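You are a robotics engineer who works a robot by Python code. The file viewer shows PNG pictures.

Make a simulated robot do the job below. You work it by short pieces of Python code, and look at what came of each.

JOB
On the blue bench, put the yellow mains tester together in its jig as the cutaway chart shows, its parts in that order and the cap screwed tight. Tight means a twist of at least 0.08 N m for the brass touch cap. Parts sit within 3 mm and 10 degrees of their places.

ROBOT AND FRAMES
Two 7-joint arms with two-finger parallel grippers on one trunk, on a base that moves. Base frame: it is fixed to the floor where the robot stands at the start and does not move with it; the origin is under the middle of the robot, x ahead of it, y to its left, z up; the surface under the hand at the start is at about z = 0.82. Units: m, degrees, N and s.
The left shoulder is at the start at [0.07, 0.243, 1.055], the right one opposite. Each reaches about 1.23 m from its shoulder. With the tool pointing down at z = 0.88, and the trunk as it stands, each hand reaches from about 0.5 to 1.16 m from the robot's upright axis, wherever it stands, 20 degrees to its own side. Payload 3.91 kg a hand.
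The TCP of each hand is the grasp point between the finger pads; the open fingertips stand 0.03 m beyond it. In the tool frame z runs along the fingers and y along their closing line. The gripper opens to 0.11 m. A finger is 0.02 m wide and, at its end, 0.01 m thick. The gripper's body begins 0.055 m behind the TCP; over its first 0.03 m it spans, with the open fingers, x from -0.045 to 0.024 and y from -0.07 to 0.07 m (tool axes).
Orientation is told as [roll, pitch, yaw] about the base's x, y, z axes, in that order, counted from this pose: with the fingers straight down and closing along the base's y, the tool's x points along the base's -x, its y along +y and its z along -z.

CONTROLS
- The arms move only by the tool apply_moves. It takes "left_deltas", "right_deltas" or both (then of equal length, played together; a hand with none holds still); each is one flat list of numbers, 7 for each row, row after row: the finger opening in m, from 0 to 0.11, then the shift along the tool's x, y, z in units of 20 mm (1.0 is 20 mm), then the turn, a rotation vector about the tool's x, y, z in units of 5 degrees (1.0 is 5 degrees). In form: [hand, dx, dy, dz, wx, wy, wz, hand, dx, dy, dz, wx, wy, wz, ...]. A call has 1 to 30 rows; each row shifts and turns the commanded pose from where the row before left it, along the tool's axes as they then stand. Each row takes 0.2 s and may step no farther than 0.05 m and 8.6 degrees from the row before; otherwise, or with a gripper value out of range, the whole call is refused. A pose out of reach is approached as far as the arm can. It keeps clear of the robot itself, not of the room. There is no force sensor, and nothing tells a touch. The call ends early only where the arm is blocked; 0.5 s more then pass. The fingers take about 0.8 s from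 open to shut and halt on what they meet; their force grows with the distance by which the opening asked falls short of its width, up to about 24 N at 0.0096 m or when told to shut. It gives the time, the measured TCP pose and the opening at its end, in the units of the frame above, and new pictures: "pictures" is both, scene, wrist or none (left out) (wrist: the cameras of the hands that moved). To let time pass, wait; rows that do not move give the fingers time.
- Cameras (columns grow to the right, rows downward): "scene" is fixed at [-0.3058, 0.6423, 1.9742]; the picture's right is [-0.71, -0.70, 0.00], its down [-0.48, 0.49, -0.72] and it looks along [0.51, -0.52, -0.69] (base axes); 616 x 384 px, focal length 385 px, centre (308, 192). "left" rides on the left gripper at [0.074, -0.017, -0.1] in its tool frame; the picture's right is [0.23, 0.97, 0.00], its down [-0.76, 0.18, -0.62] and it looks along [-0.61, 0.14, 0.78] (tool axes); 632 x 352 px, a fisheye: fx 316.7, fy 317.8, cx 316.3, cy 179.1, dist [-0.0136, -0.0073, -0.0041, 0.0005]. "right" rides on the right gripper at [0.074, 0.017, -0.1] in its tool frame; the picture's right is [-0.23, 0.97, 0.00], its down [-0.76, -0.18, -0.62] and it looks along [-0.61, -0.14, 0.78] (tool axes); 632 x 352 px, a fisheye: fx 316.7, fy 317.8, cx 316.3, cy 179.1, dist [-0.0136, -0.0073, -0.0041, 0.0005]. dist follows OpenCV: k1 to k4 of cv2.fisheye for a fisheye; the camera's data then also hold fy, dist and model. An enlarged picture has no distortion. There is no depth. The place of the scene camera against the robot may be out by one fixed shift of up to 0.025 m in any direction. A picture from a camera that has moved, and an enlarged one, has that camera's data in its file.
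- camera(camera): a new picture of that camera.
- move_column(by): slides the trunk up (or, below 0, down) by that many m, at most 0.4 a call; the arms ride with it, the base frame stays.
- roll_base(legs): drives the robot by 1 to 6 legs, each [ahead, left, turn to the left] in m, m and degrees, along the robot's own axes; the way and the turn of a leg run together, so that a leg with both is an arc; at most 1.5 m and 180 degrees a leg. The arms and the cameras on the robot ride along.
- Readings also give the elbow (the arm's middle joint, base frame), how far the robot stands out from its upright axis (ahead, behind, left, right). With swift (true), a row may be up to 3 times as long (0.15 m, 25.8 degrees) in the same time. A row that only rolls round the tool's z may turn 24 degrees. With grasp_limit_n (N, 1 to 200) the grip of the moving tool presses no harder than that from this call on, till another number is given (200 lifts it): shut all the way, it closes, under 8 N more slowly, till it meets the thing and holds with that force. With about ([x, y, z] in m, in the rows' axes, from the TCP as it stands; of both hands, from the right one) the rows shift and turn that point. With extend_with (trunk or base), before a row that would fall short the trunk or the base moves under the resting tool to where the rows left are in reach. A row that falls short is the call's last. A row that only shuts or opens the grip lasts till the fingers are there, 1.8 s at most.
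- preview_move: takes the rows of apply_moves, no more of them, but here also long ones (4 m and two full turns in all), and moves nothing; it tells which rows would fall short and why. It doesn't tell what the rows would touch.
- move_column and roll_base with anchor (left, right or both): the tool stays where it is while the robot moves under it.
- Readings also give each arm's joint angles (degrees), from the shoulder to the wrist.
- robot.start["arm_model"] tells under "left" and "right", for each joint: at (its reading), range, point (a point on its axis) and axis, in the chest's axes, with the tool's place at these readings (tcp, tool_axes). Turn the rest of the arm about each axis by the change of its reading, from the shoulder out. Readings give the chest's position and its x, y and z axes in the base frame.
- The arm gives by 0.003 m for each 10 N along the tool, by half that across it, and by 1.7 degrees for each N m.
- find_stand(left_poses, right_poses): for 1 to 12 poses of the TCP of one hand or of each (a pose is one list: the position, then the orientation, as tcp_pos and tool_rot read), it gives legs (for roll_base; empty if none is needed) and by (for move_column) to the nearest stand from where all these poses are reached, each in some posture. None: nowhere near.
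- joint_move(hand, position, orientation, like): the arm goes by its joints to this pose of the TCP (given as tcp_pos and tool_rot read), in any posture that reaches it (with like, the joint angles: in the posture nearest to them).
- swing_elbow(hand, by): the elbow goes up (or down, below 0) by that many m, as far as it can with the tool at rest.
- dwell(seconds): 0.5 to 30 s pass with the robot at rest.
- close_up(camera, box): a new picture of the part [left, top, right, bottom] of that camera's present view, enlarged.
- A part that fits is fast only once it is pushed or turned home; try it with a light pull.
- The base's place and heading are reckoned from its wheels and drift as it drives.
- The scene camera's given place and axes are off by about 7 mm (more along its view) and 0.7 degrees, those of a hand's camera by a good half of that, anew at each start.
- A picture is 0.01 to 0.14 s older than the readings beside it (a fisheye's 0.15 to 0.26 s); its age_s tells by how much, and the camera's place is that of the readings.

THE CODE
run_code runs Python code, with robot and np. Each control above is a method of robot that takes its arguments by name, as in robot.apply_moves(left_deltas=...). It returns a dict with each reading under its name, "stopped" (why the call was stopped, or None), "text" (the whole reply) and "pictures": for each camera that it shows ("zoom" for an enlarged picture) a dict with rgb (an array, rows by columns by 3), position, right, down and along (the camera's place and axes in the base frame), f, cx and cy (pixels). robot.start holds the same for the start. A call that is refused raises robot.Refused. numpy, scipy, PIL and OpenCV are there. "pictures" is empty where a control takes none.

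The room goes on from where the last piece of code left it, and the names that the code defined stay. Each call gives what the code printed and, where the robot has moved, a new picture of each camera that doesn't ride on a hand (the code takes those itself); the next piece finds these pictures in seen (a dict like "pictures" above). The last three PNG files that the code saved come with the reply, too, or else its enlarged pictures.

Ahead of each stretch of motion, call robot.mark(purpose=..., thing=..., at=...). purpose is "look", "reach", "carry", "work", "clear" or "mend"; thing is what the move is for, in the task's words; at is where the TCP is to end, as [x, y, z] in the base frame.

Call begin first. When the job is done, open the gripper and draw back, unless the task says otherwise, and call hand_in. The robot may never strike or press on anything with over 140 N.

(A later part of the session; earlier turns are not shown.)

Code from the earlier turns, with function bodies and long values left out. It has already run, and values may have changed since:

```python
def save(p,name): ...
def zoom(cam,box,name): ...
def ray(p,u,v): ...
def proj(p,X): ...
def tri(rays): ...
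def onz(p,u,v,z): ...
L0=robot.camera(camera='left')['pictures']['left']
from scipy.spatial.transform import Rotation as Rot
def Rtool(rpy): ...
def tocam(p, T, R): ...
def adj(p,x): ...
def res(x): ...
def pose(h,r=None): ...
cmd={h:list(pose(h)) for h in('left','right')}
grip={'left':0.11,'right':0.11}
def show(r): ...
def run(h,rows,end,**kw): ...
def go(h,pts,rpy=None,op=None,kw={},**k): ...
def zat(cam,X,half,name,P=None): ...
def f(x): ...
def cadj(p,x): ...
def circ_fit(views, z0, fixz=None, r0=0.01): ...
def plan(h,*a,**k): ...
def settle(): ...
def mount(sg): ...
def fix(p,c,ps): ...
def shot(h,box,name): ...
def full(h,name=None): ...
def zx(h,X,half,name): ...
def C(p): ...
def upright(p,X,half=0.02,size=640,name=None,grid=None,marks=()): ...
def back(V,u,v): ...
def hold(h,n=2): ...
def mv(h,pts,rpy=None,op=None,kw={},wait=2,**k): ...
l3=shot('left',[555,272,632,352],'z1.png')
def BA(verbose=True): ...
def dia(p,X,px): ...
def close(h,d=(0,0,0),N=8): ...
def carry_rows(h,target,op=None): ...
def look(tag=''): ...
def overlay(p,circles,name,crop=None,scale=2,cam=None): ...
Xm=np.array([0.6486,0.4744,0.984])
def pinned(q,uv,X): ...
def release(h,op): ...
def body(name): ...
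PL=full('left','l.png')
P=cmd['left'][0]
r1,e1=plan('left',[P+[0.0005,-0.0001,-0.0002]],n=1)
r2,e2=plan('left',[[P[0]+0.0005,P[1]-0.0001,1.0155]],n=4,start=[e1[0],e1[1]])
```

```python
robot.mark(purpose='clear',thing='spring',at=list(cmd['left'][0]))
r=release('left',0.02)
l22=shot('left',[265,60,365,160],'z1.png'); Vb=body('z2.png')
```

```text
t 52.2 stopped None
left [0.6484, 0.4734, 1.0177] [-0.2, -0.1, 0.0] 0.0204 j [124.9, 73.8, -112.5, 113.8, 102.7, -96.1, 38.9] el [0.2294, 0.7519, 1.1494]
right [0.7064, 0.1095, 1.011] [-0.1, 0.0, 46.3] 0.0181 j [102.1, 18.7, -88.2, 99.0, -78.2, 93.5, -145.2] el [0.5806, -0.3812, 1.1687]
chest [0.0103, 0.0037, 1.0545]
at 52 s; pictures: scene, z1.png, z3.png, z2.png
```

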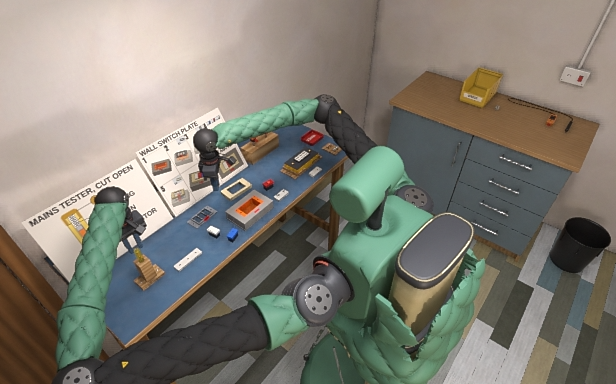

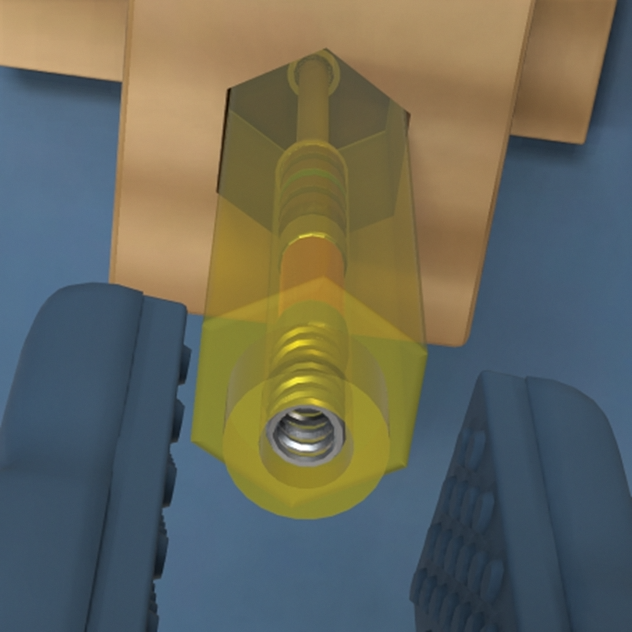

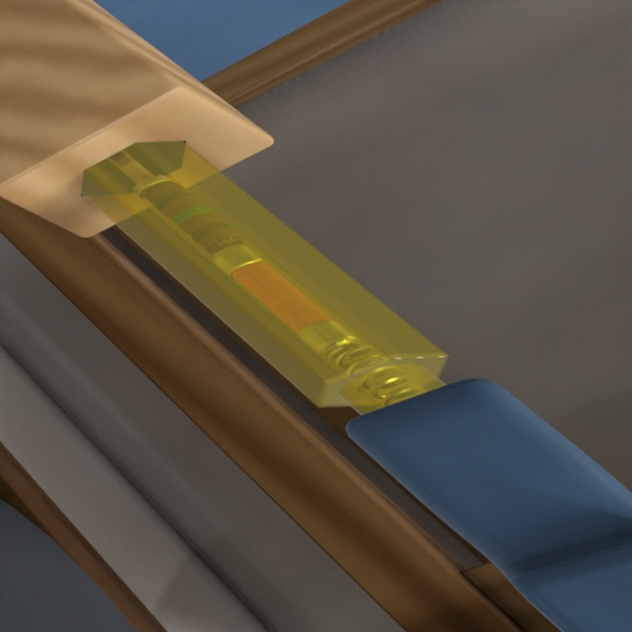

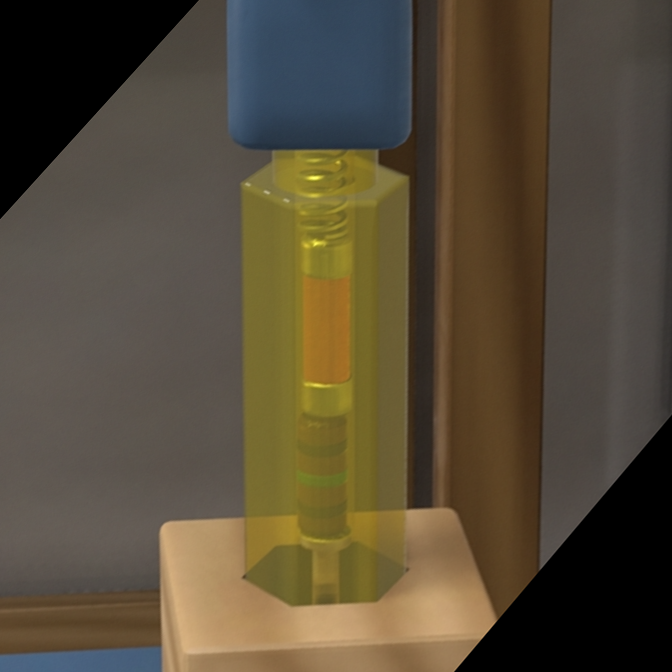

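```python
for uv in((362,80),(430,92),(500,110),(510,78),(610,150)): print(uv,onz(C(L0),*uv,0))
for uv in((376,5),(355,110)): print('bench edge',onz(C(L0),*uv,0.818))
print('knob',tri([ray(C(L0),440,252),ray(C(l3),462,352)]))
tgt=np.array([0.553,0.723,1.0]); yaw=-10
q=C(fix(dict(PL),'L',(tgt,Rtool([0,0,yaw]))))
for z in(0.93,0.976,0.984,1.0,1.02): print(z,proj(q,[0.6486,0.4744,z]))
rowsL,endL=plan('left',[[0.648,0.477,1.031],[0.625,0.54,1.032],tgt],[0,0,yaw],rspan=(0.1,1))
print(len(rowsL)//7,robot.preview_move(left_deltas=rowsL)['text'])
```

```text
(362, 80) [0.9913 0.875  0.    ]
(430, 92) [0.9558 1.2022 0.    ]
(500, 110) [0.9197 1.6225 0.    ]
(510, 78) [0.7404 1.5903 0.    ]
(610, 150) [0.8265 2.8113 0.    ]
bench edge [0.5971 0.6671 0.818 ]
bench edge [0.7836 0.687  0.818 ]
knob (array([0.9144, 0.8681, 0.9997]), [np.float64(0.0009666980702983825), np.float64(0.0009666980702982695)])
0.93 [ 50.9633 196.0189]
0.976 [ 27.7891 229.9181]
0.984 [ 23.7677 236.3445]
1.0 [ 15.8197 249.6478]
1.02 [  6.1858 267.0674]
11 every row is in reach
at 52 s; pictures: scene
```

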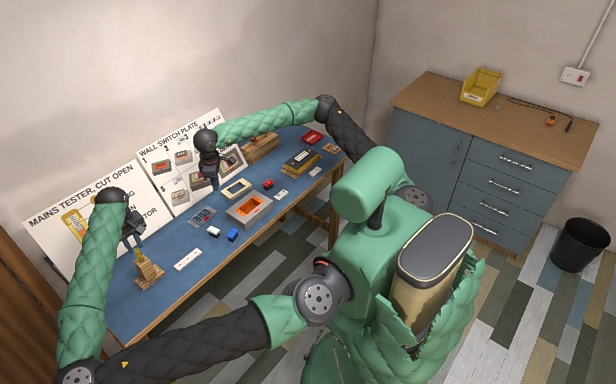

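```python
robot.mark(purpose='clear',thing='spring',at=[0.553,0.723,1.0])
r=run('left',rowsL+hold('left',2),endL)
PL3=full('left','l.png')
def lookL(X=None,half=0.025,name='z1.png',hb=15):
    X=Xm+[0,0,0.002] if X is None else X
    p=zx('left',X,hb,'tmp.png'); return p,upright(p,X,half,640,name)
l23,VL=lookL()
l24,w24,V24=None,None,None
w24=zx('right',Xm-[0,0,0.004],15,'tmp.png'); V24=upright(w24,Xm-[0,0,0.004],0.02,640,'z2.png')
save(PL3,'l.png')
```

```text
t 54.9 stopped None
left [0.5524, 0.7226, 1.0] [0.0, -0.1, -10.1] 0.0204 j [125.6, 94.3, -107.4, 106.2, 92.4, -107.6, 2.5] el [0.0716, 0.7835, 1.0423]
right [0.7065, 0.1095, 1.0109] [-0.1, 0.0, 46.3] 0.0181 j [102.1, 18.8, -88.1, 98.9, -78.1, 93.6, -145.4] el [0.5833, -0.3824, 1.1665]
chest [0.009, 0.0052, 1.0535]
at 55 s; pictures: scene, tmp.png, z2.png, l.png
```

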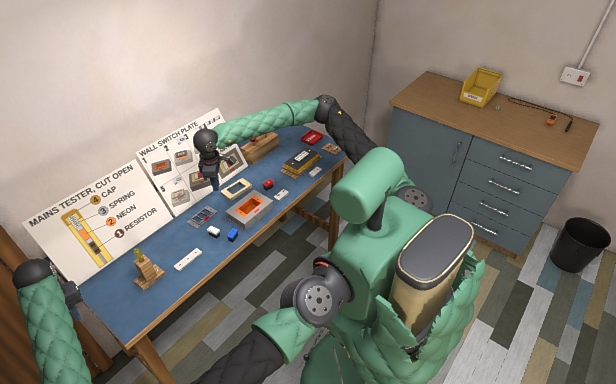

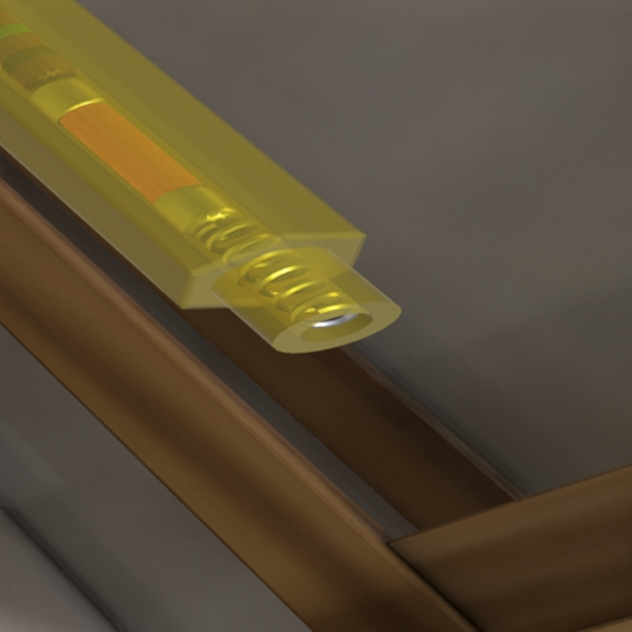

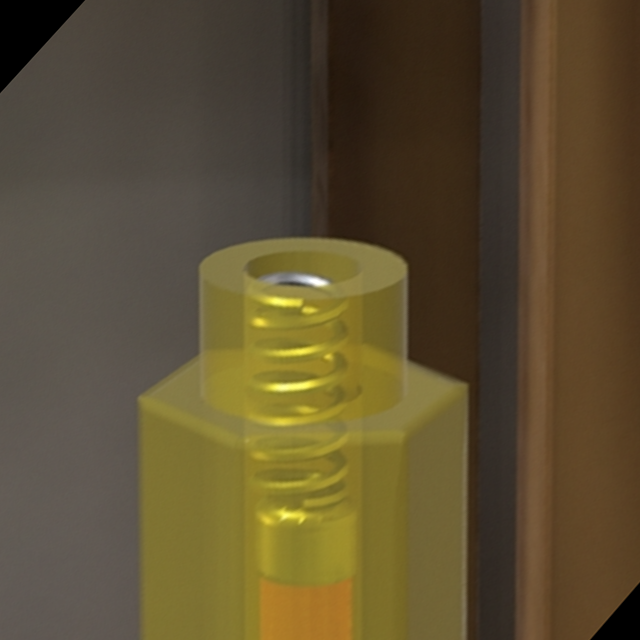

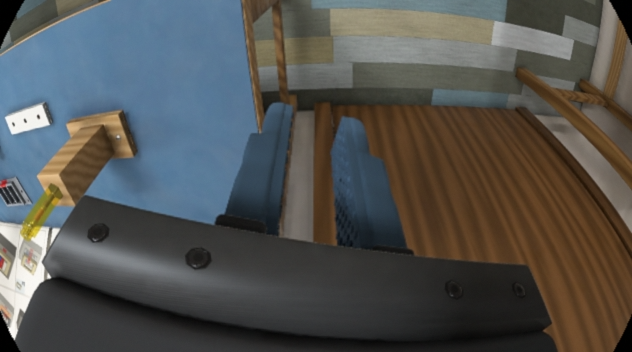

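```python
rows,end=plan('right',[[0.668,0.38,1.04],[0.6495,0.4744,1.025]],[0,0,66])
print(len(rows)//7,robot.preview_move(right_deltas=rows)['text'])
robot.mark(purpose='carry',thing='brass touch cap',at=[0.6486,0.4744,1.010])
r=run('right',rows+hold('right',3),end)
def lookcap():
    pl=zx('left',Xm+[0,0,0.002],15,'z3.png'); V=upright(pl,Xm+[0,0,0.002],0.025,640,'z2.png')
    pr=shot('right',[265,70,365,170],'z1.png'); return pr,pl,V
c22,l25,V25=lookcap()
```

```text
15 every row is in reach
t 58.6 stopped None
left [0.5522, 0.7215, 1.0007] [0.0, -0.1, -10.1] 0.0204 j [125.7, 94.1, -107.2, 106.4, 92.4, -108.0, 2.8] el [0.0739, 0.782, 1.0419]
right [0.6468, 0.4728, 1.0269] [-0.1, -0.2, 65.9] 0.0181 j [103.8, -19.4, -86.1, 64.0, -78.6, 94.3, -161.6] el [0.5552, -0.0278, 1.1744]
chest [0.0078, 0.0081, 1.0518]
at 59 s; pictures: scene, z3.png, z2.png, z1.png
```

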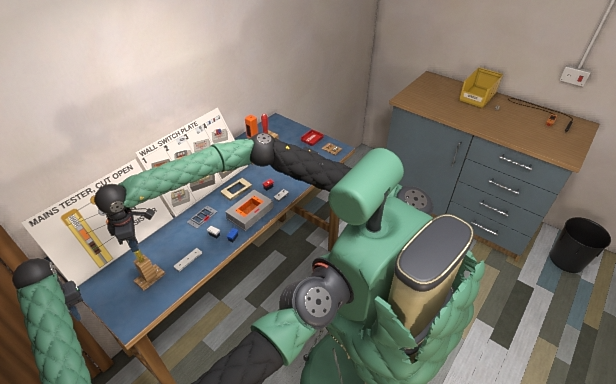

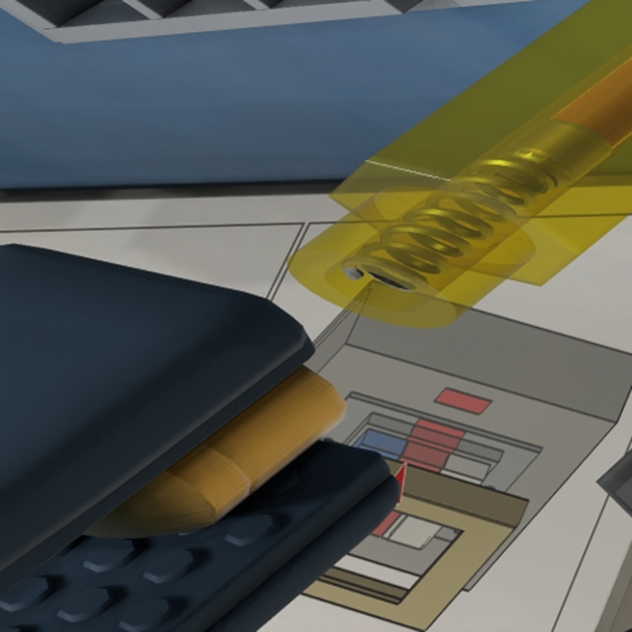

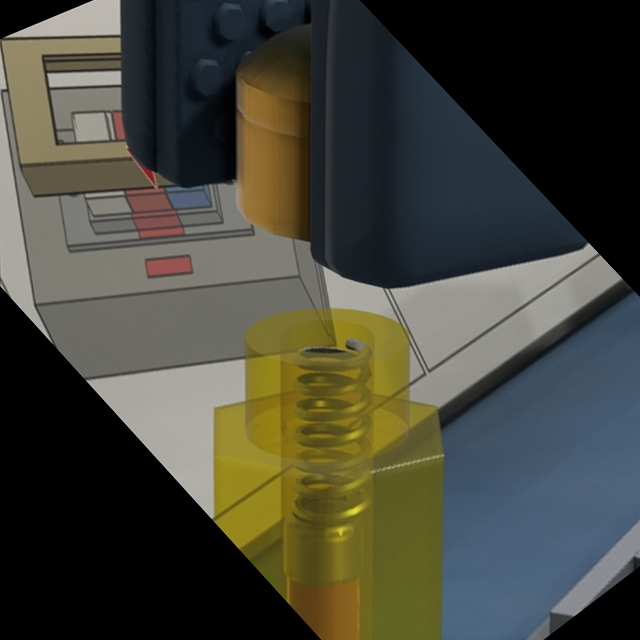

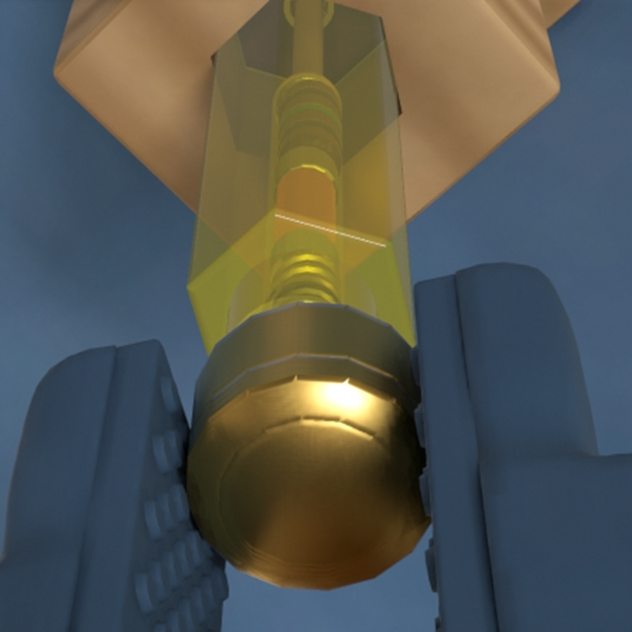

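```python
qR=C(c22)
H=[onz(qR,u,v,0.976) for u,v in((189,288),(275,214),(386,246))]; hc=H[0]+H[2]-H[1]
print('hex centre',hc,'side',np.linalg.norm(H[0]-H[1]),np.linalg.norm(H[2]-H[1]))
J=[onz(qR,u,v,0.9222) for u,v in((54,75),(560,92))]; print('jig diag',np.linalg.norm(J[0]-J[1]),(J[0]+J[1])/2)
topc=[(188,480),(196,440),(217,410),(251,389),(295,377),(342,379),(384,397),(420,528),(409,553),(372,579),(326,590),(279,586),(236,566),(203,528)]
botc=[(199,380),(216,345),(246,319),(285,304),(330,304),(372,319),(404,343)]
T,R=pose('right')
for zb_ in (T[2]-0.033,T[2]-0.032,T[2]-0.031):
    xb,e=circ_fit([(qR,botc)],zb_,zb_); xt,e2=circ_fit([(qR,topc)],zb_+.011,zb_+.011); print(xb,round(e,2),xt,round(e2,2),'off',xb[:2]-hc[:2],'tool',R.T@(xb[:3]-T))
print(V25['right'],qR['right'])
```

```text
hex centre [0.6494 0.4736 0.976 ] side 0.010168108996786324 0.009831767750628096
jig diag 0.05533659372094262 [0.649  0.474  0.9222]
[0.6474 0.4729 0.9939 0.0091] 0.08 [0.6476 0.4734 1.0049 0.0094] 0.43 off [-0.002  -0.0007] tool [-0.0002 -0.0005  0.033 ]
[0.6471 0.4725 0.9949 0.009 ] 0.08 [0.6472 0.4729 1.0059 0.0093] 0.42 off [-0.0024 -0.0012] tool [ 0.0003 -0.0003  0.032 ]
[0.6467 0.472  0.9959 0.009 ] 0.08 [0.6468 0.4724 1.0069 0.0093] 0.42 off [-0.0028 -0.0016] tool [ 0.0009 -0.0002  0.031 ]
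[-0.8245 -0.5658  0.    ] [-0.7936  0.6084  0.0019]
at 59 s; pictures: none, as the robot has not moved
```

```python
P=cmd['right'][0]
r=mv('right',[P+[0.0019,0.0008,-0.004],P+[0.0021,0.0009,-0.009]],n=3,wait=3)
c23,l26,V26=lookcap()
```

```text
t 59.9 stopped None
left [0.5521, 0.7217, 1.0005] [0.0, -0.1, -10.1] 0.0204 j [125.7, 94.1, -107.2, 106.4, 92.4, -108.0, 2.8] el [0.0739, 0.782, 1.0419]
right [0.649, 0.474, 1.0163] [-0.1, -0.2, 65.9] 0.0181 j [103.2, -19.5, -86.5, 63.9, -78.9, 93.9, -161.7] el [0.5547, -0.0289, 1.1671]
chest [0.0078, 0.0083, 1.0518]
at 60 s; pictures: scene, z3.png, z2.png, z1.png
```

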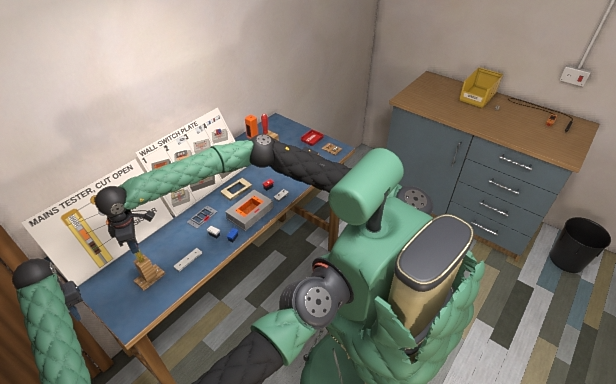

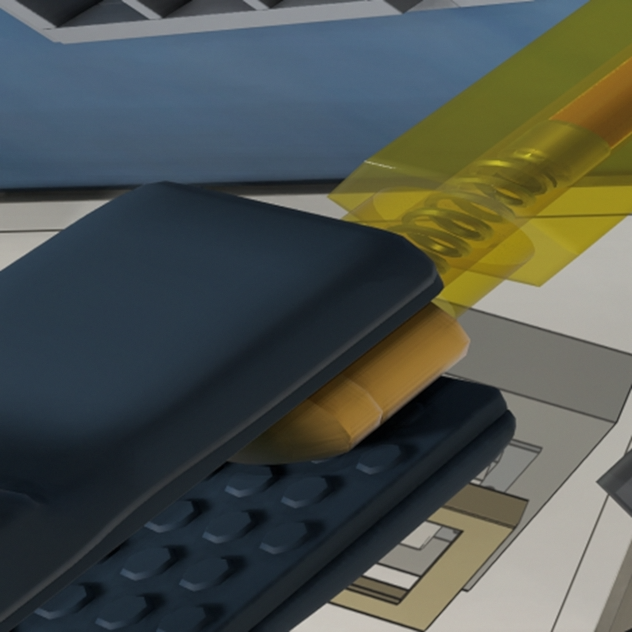

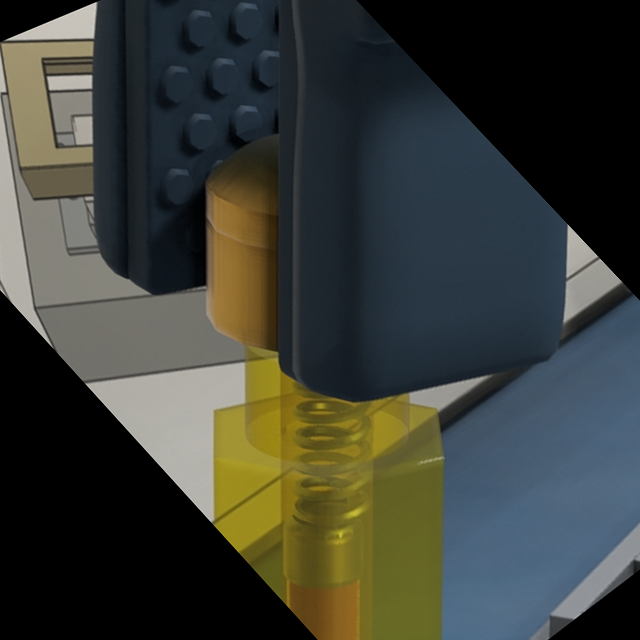

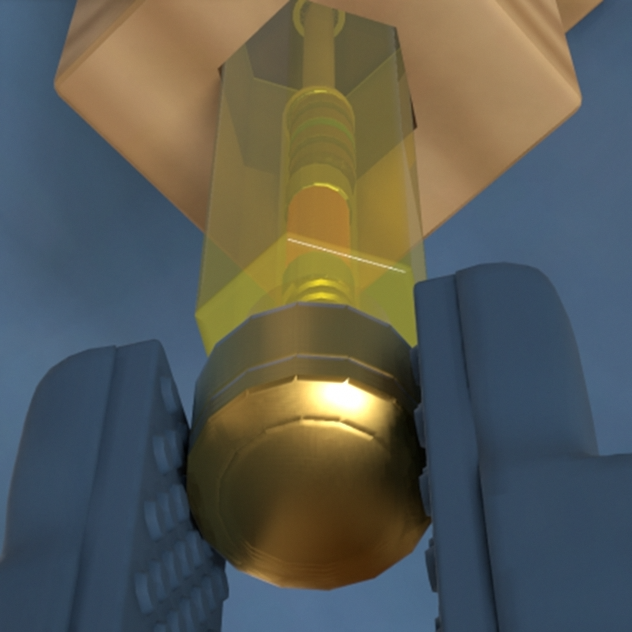

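```python
qR=C(c23); T,R=pose('right')
for zh_ in (0.976,T[2]-0.0326-0.0105):
    H=[onz(qR,u,v,zh_) for u,v in((196,316),(288,238),(405,271))]; hc=H[0]+H[2]-H[1]
    xb,e=circ_fit([(qR,botc)],T[2]-0.0326,T[2]-0.0326); xt,e=circ_fit([(qR,topc)],T[2]-0.0216,T[2]-0.0216)
    print(zh_,hc,np.linalg.norm(H[0]-H[1]),xb,xt,'off tool',R.T@np.r_[xb[:2]-hc[:2],0],R.T@np.r_[xt[:2]-hc[:2],0])
print(cmd['right'][0])
```

```text
0.976 [0.6489 0.4732 0.976 ] 0.010156885595150477 [0.6495 0.4739 0.9837 0.0091] [0.6496 0.4744 0.9947 0.0094] off tool [-0.0009 -0.0002  0.    ] [-0.0015 -0.0002  0.    ]
0.9732000000000001 [0.6498 0.4744 0.9732] 0.010362343912718883 [0.6495 0.4739 0.9837 0.0091] [0.6496 0.4744 0.9947 0.0094] off tool [ 0.0005  0.0002 -0.    ] [ 0.      0.0002 -0.    ]
[0.6516 0.4753 1.016 ]
at 60 s; pictures: none, as the robot has not moved
```

```python
P=cmd['right'][0]
r=mv('right',[P+[0,0,-0.007]],n=4,wait=3)
c24,l27,V27=lookcap()
```

```text
t 61.4 stopped None
left [0.5521, 0.7217, 1.0004] [0.0, -0.1, -10.1] 0.0204 j [125.7, 94.1, -107.2, 106.3, 92.4, -107.9, 2.8] el [0.0739, 0.782, 1.0419]
right [0.6494, 0.4745, 1.0104] [-0.2, -0.3, 65.8] 0.0181 j [102.9, -19.5, -86.8, 64.2, -79.2, 93.5, -161.6] el [0.5555, -0.027, 1.1652]
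chest [0.0076, 0.0081, 1.0519]
at 61 s; pictures: scene, z3.png, z2.png, z1.png
```

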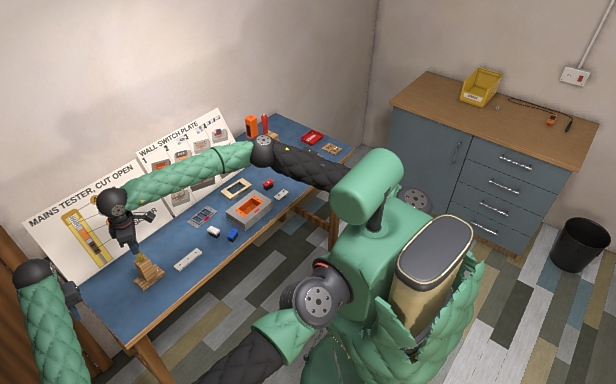

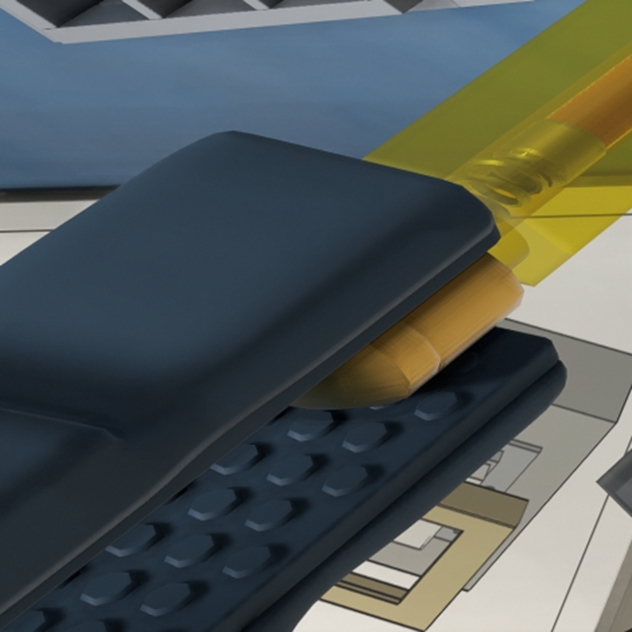

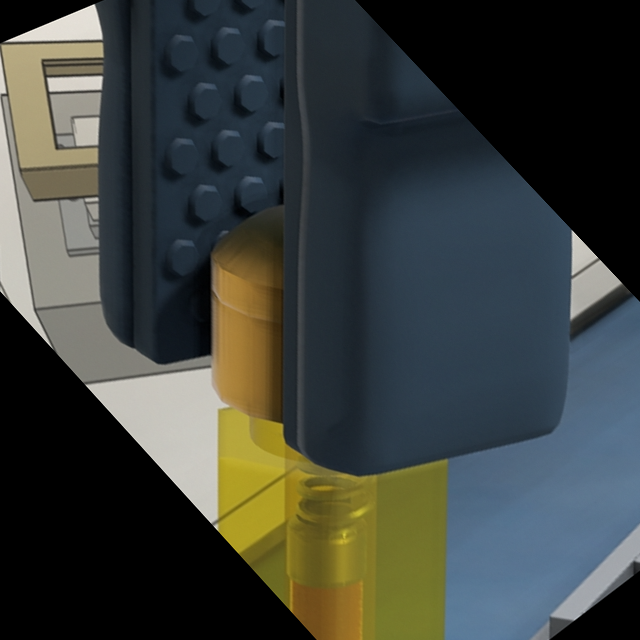

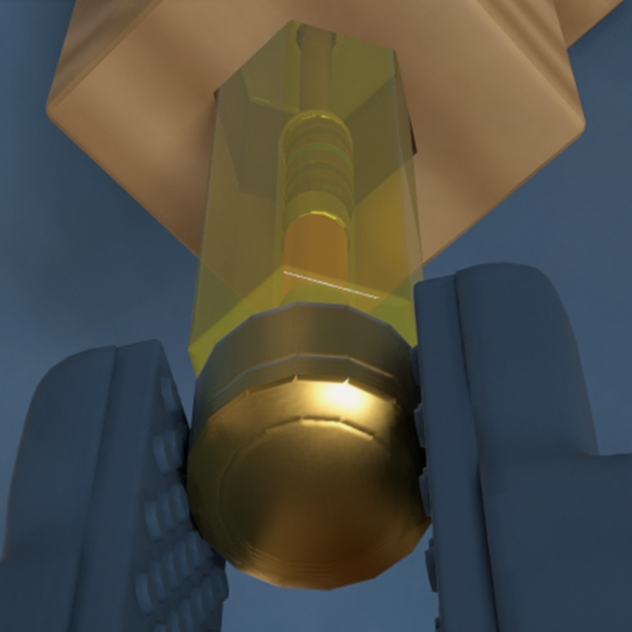

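```python
def turn(h,deg,feed=0.0,per=15,pre=0.0,wait=3,**kw):
    rows=[]; P,R=cmd[h]
    if pre: rows+=[grip[h],0,0,pre/0.02,0,0,0]
    n=int(np.ceil(abs(deg)/(per if feed==0 else 8.5)))
    rows+=[grip[h],0,0,feed/n/0.02,0,0,deg/n/5]*n
    rows+=hold(h,wait)
    return run(h,[float(v) for v in rows],(P+R@[0,0,pre+feed],R@Rot.from_euler('z',deg,degrees=True).as_matrix(),grip[h]),**kw)
robot.mark(purpose='work',thing='brass touch cap',at=[0.6486,0.4744,1.008])
r=turn('right',90,pre=0.0012)
c25,l28,V28=lookcap()
```

```text
t 63.5 stopped None
left [0.5521, 0.7217, 1.0006] [0.0, -0.1, -10.1] 0.0204 j [125.6, 94.2, -107.4, 106.4, 92.3, -107.7, 2.8] el [0.0723, 0.7853, 1.0422]
right [0.65, 0.4736, 1.0104] [-0.1, -0.2, -23.8] 0.0181 j [106.3, -19.6, -91.5, 63.8, -73.7, 90.3, -73.0] el [0.5448, -0.0257, 1.1947]
chest [0.0072, 0.0083, 1.055]
at 64 s; pictures: scene, z3.png, z2.png, z1.png
```

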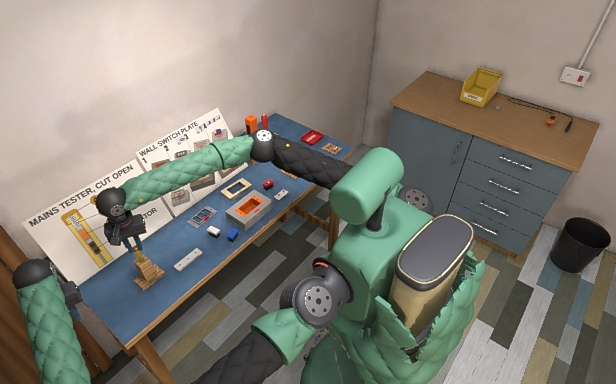

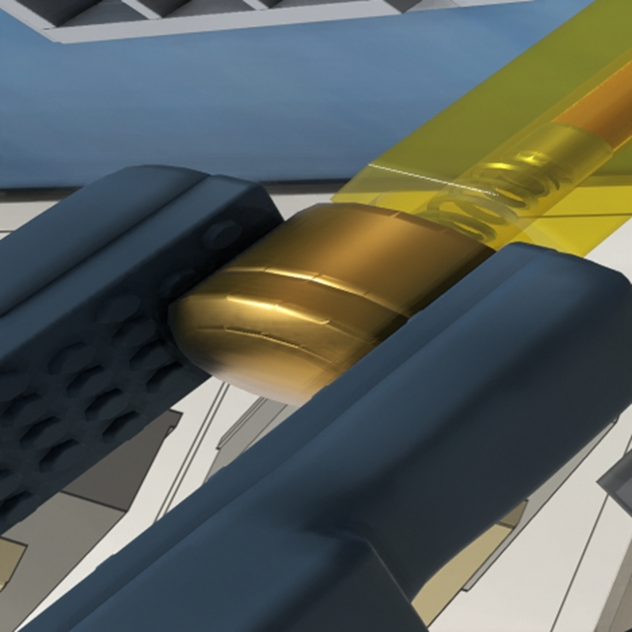

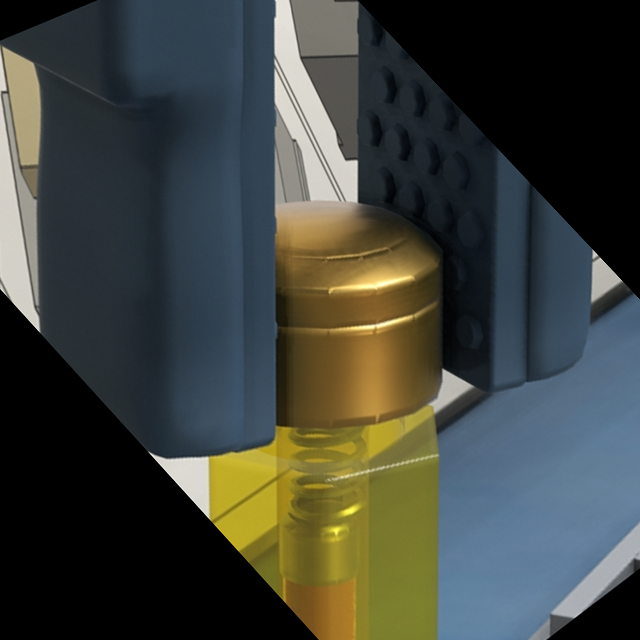

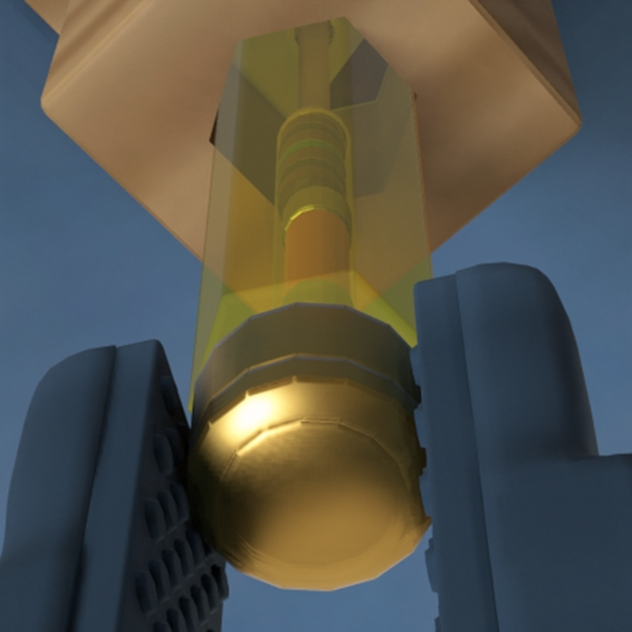

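```python
r=turn('right',135,feed=0.0008)
c26,l29,V29=lookcap()
```

```text
t 67.5 stopped None
left [0.552, 0.7217, 1.0006] [0.0, -0.1, -10.1] 0.0204 j [125.5, 94.1, -107.4, 106.3, 92.3, -107.7, 2.8] el [0.074, 0.7839, 1.0435]
right [0.6486, 0.4747, 1.01] [-0.1, 0.1, -158.7] 0.0178 j [115.0, -20.6, -102.6, 63.8, -59.8, 81.8, 58.4] el [0.5219, -0.0179, 1.2556]
chest [0.0064, 0.0078, 1.0541]
at 68 s; pictures: scene, z3.png, z2.png, z1.png
```

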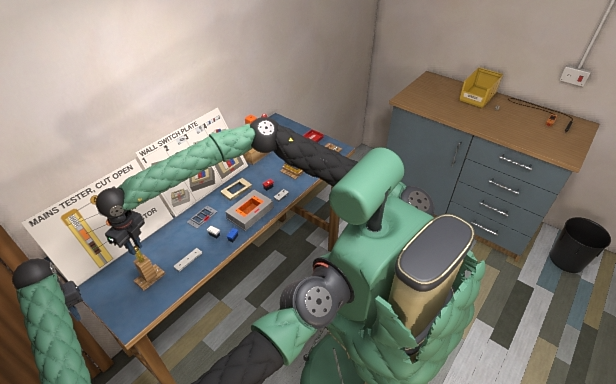

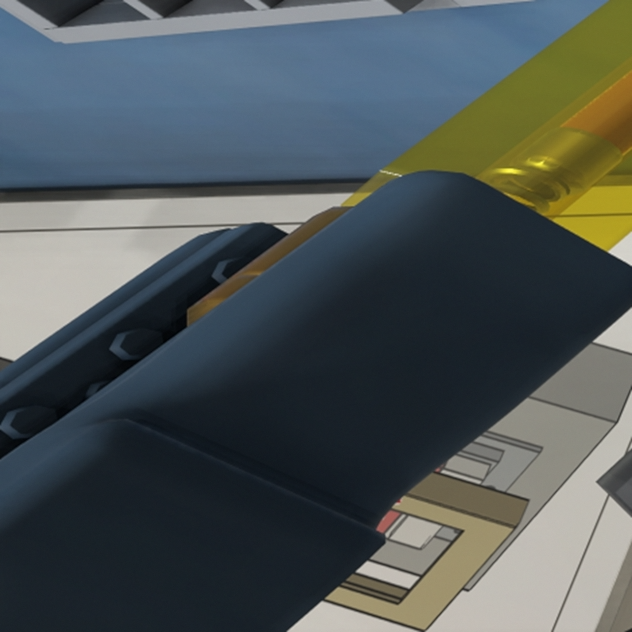

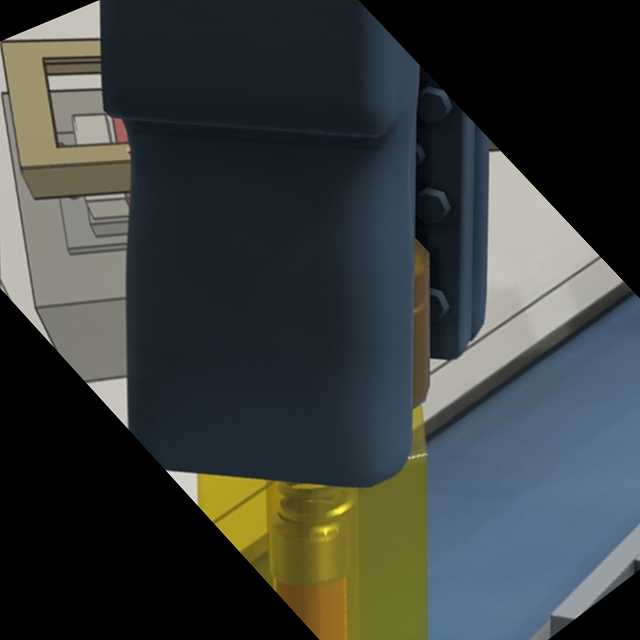

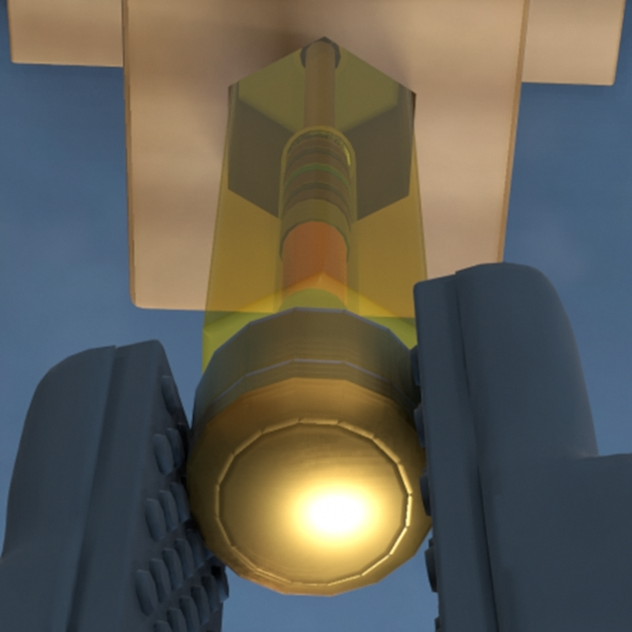

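```python
def turn2(h,deg,d=(0,0,0),per=15,wait=3,**kw):
    P,R=cmd[h]; d=np.array(d,float); rows=[]; sg=np.sign(deg); left=deg
    if np.linalg.norm(d)>0:
        rows+=[grip[h]]+list(R.T@d/0.02)+[0,0,sg*8/5]; left-=sg*8
    n=int(np.ceil(abs(left)/per)); rows+=[grip[h],0,0,0,0,0,left/n/5]*n+hold(h,wait)
    return run(h,[float(v) for v in rows],(P+d,R@Rot.from_euler('z',deg,degrees=True).as_matrix(),grip[h]),**kw)
r=turn2('right',105,[-0.0005,-0.0004,0.0002])
c27,l30,V30=lookcap()
```

```text
t 69.8 stopped None
left [0.552, 0.7217, 1.0006] [0.0, -0.1, -10.1] 0.0204 j [125.6, 94.1, -107.3, 106.3, 92.3, -107.7, 2.8] el [0.074, 0.7839, 1.0435]
right [0.6489, 0.4731, 1.0091] [0.1, 0.2, 96.4] 0.0178 j [121.7, -22.5, -111.2, 64.0, -48.1, 76.2, 159.2] el [0.493, -0.0046, 1.2968]
chest [0.0065, 0.0081, 1.0539]
at 70 s; pictures: scene, z3.png, z2.png, z1.png
```

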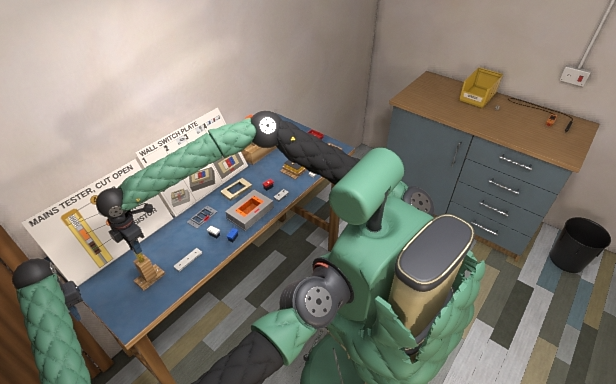

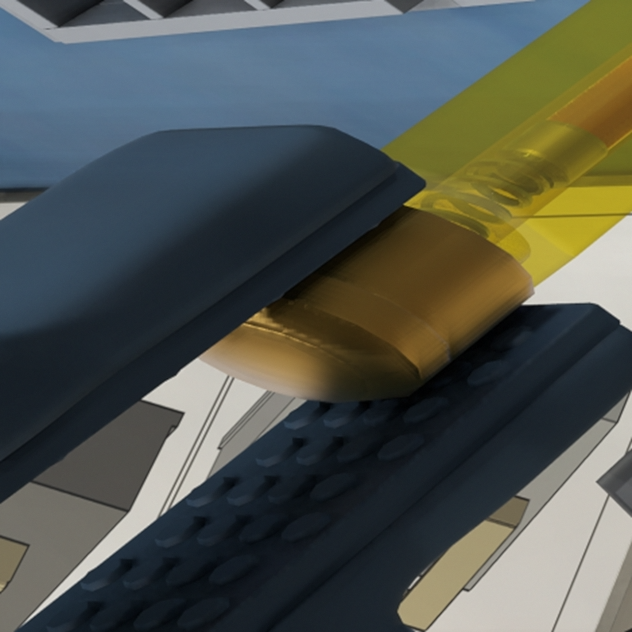

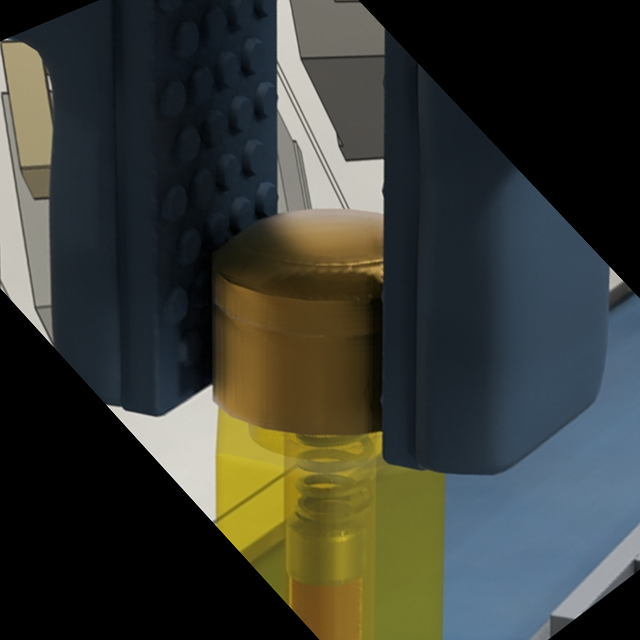

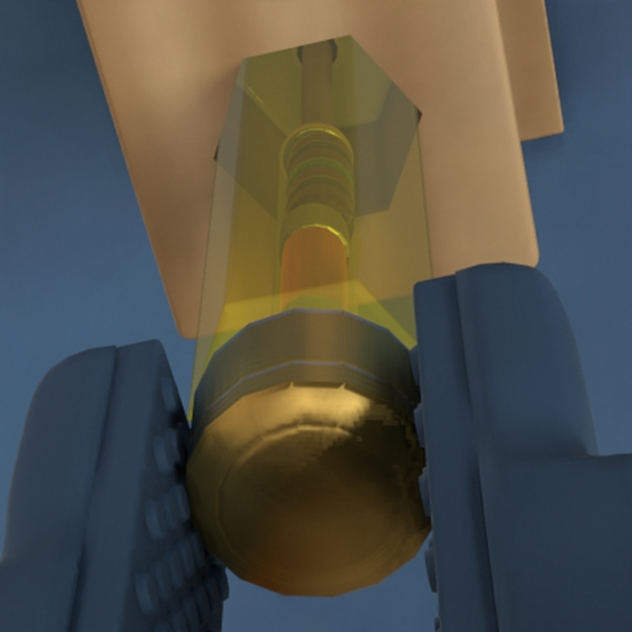

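```python
a0=shot('right',[285,110,345,150],'z2.png')
r=turn2('right',9)
a1=shot('right',[285,110,345,150],'z1.png')
c28=shot('right',[265,70,365,170],'z3.png')
```

```text
t 70.7 stopped None
left [0.5522, 0.7216, 1.0006] [0.0, -0.1, -10.1] 0.0204 j [125.6, 94.1, -107.3, 106.4, 92.3, -107.7, 2.8] el [0.074, 0.7839, 1.0435]
right [0.6488, 0.4735, 1.009] [-0.1, -0.1, 87.3] 0.0178 j [122.1, -22.5, -111.6, 64.1, -47.6, 75.7, 168.2] el [0.4898, -0.0064, 1.303]
chest [0.0068, 0.0082, 1.0539]
at 71 s; pictures: scene, z2.png, z1.png, z3.png
```

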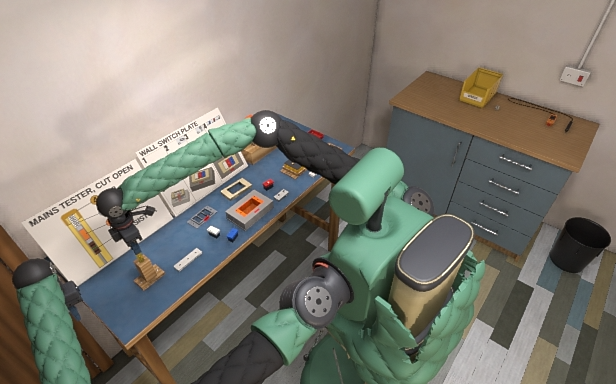

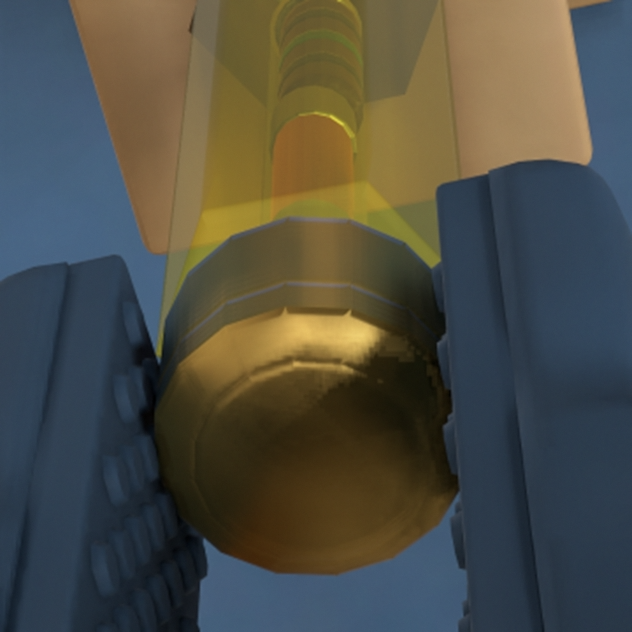

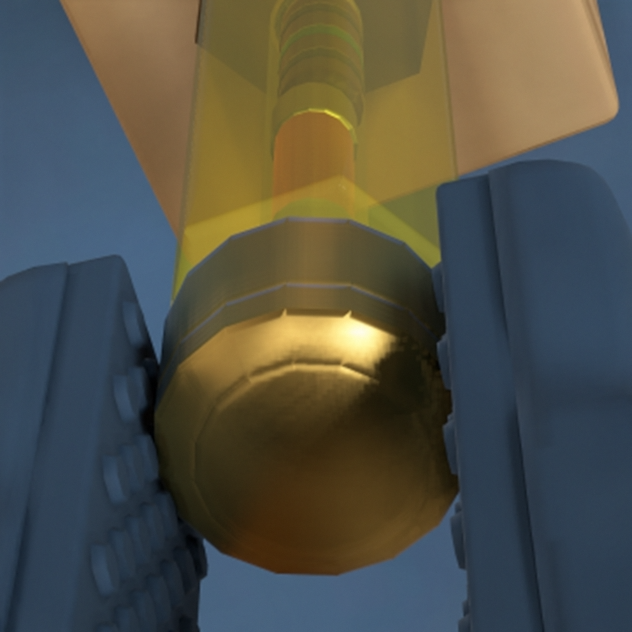

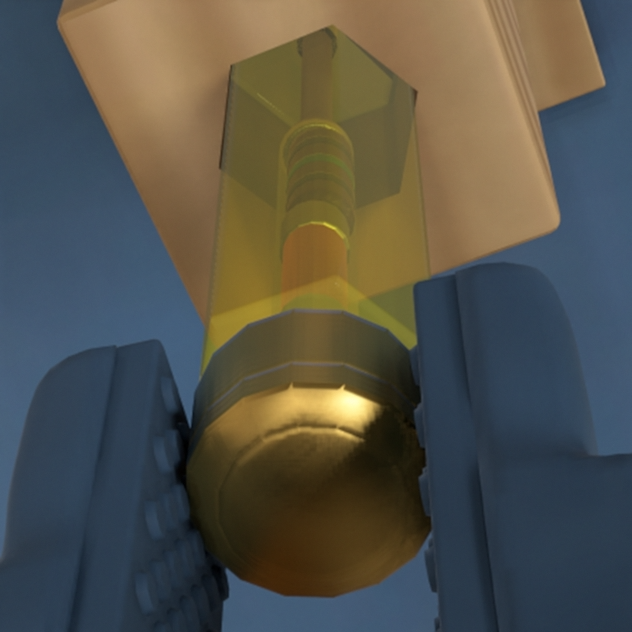

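```python
def rewind(h,deg,op=0.031,up=0.002):
    P,R=cmd[h]
    r=run(h,[op,0,0,0,0,0,0],(P,R,op))
    rows=[op,0,0,-up/0.02,0,0,-8/5]; left=deg-8; n=int(np.ceil(left/23))
    rows+=[op,0,0,0,0,0,-left/n/5]*n+hold(h,2)
    return run(h,[float(v) for v in rows],(P+R@[0,0,-up],R@Rot.from_euler('z',-deg,degrees=True).as_matrix(),op))
robot.mark(purpose='work',thing='brass touch cap',at=[0.6486,0.4744,1.010])
r=rewind('right',337.5)
c29,l31,V31=lookcap()
```

```text
t 71.6 stopped None
left [0.552, 0.7217, 1.0008] [0.0, -0.1, -10.1] 0.0204 j [125.6, 94.1, -107.3, 106.4, 92.3, -107.8, 2.9] el [0.0709, 0.7822, 1.0447]
right [0.6478, 0.4743, 1.0084] [0.0, -0.1, 87.3] 0.0308 j [122.1, -22.5, -111.6, 64.3, -47.7, 75.6, 168.3] el [0.4895, -0.0018, 1.3018]
chest [0.0075, 0.0094, 1.0545]
t 75.4 stopped None
left [0.5521, 0.7218, 1.0005] [0.0, -0.1, -10.1] 0.0204 j [125.6, 94.2, -107.3, 106.4, 92.3, -107.8, 2.8] el [0.0709, 0.7822, 1.0447]
right [0.6487, 0.4729, 1.0099] [0.0, -0.3, 64.6] 0.0308 j [101.2, -19.4, -85.1, 64.4, -81.4, 94.7, -159.9] el [0.5614, -0.0265, 1.1545]
chest [0.0079, 0.0093, 1.0545]
at 75 s; pictures: scene, z3.png, z2.png, z1.png
```

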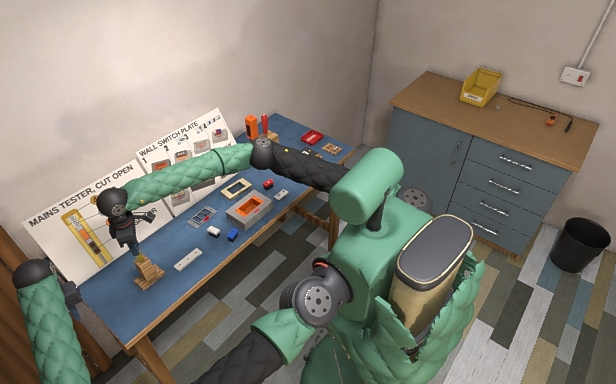

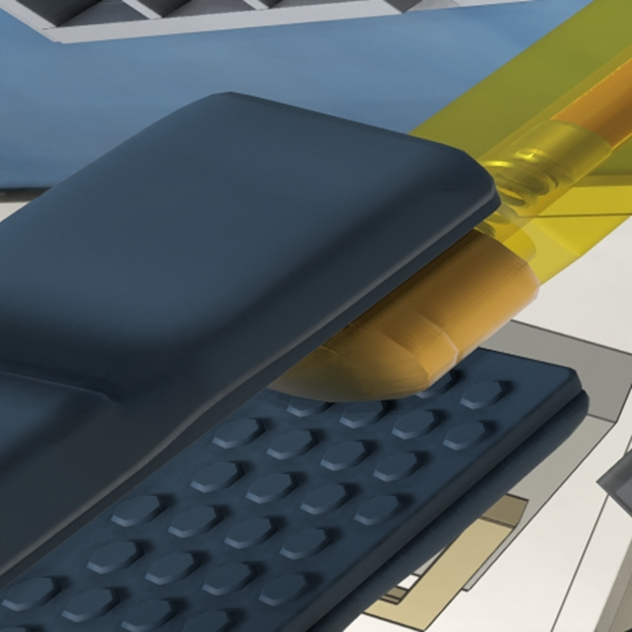

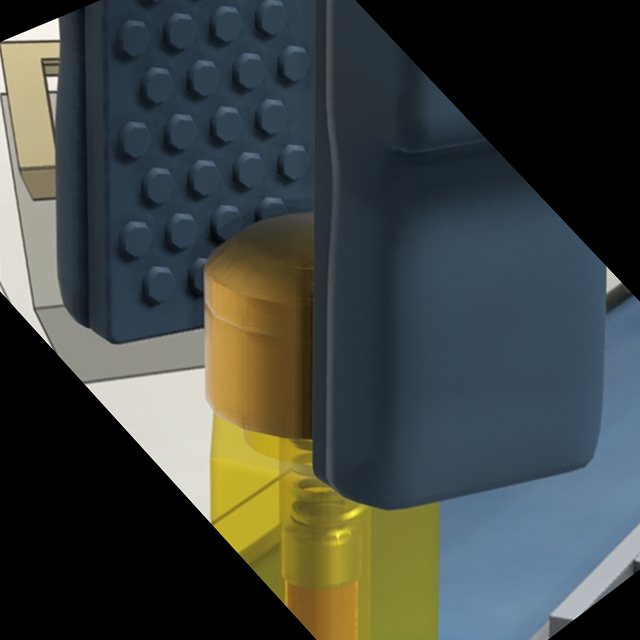

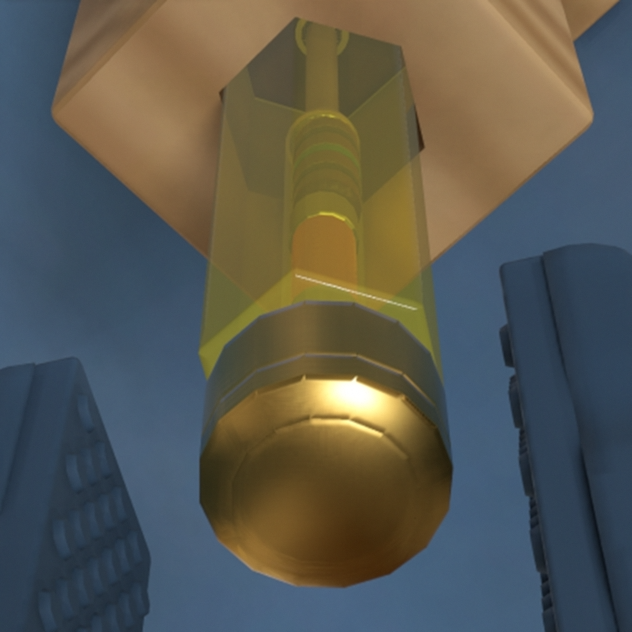

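```python
R=cmd['right'][1]
r=close('right',R@[0,0.0008,0],14)
r=run('right',hold('right',1),(cmd['right'][0],cmd['right'][1],0.0))
b0=shot('right',[285,110,345,150],'z3.png')
r=turn2('right',101,[0,0,-0.0006])
b1=shot('right',[285,110,345,150],'z1.png')
pl=zx('left',Xm+[0,0,0.002],15,'tmp.png'); V32=upright(pl,Xm+[0,0,0.002],0.025,640,'z2.png')
save(b0,'z3.png'); save(b1,'z1.png')
```

```text
t 77.0 stopped None
left [0.5521, 0.7217, 1.0005] [0.0, -0.1, -10.1] 0.0204 j [125.6, 94.2, -107.3, 106.4, 92.3, -107.8, 2.8] el [0.0709, 0.7822, 1.0447]
right [0.6489, 0.4733, 1.0095] [0.0, 0.0, 64.7] 0.0184 j [101.2, -19.5, -85.1, 64.4, -81.3, 94.9, -159.8] el [0.5568, -0.0271, 1.1536]
chest [0.008, 0.0093, 1.0545]
t 77.3 stopped None
left [0.5521, 0.7217, 1.0005] [0.0, -0.1, -10.1] 0.0204 j [125.6, 94.2, -107.3, 106.4, 92.3, -107.8, 2.8] el [0.0709, 0.7822, 1.0447]
right [0.6489, 0.4733, 1.0095] [0.0, 0.0, 64.7] 0.0184 j [101.2, -19.5, -85.1, 64.4, -81.3, 94.9, -159.8] el [0.5568, -0.0271, 1.1536]
chest [0.008, 0.0093, 1.0545]
t 79.6 stopped None
left [0.5521, 0.7218, 1.0005] [0.0, -0.1, -10.1] 0.0204 j [125.6, 94.2, -107.4, 106.4, 92.3, -107.7, 2.8] el [0.0718, 0.7859, 1.0461]
right [0.6483, 0.4738, 1.0084] [0.1, -0.2, -36.5] 0.0184 j [105.0, -19.4, -90.0, 64.3, -75.7, 91.1, -59.6] el [0.5488, -0.0255, 1.1834]
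chest [0.0088, 0.0082, 1.0559]
at 80 s; pictures: scene, z2.png, z3.png, z1.png
```

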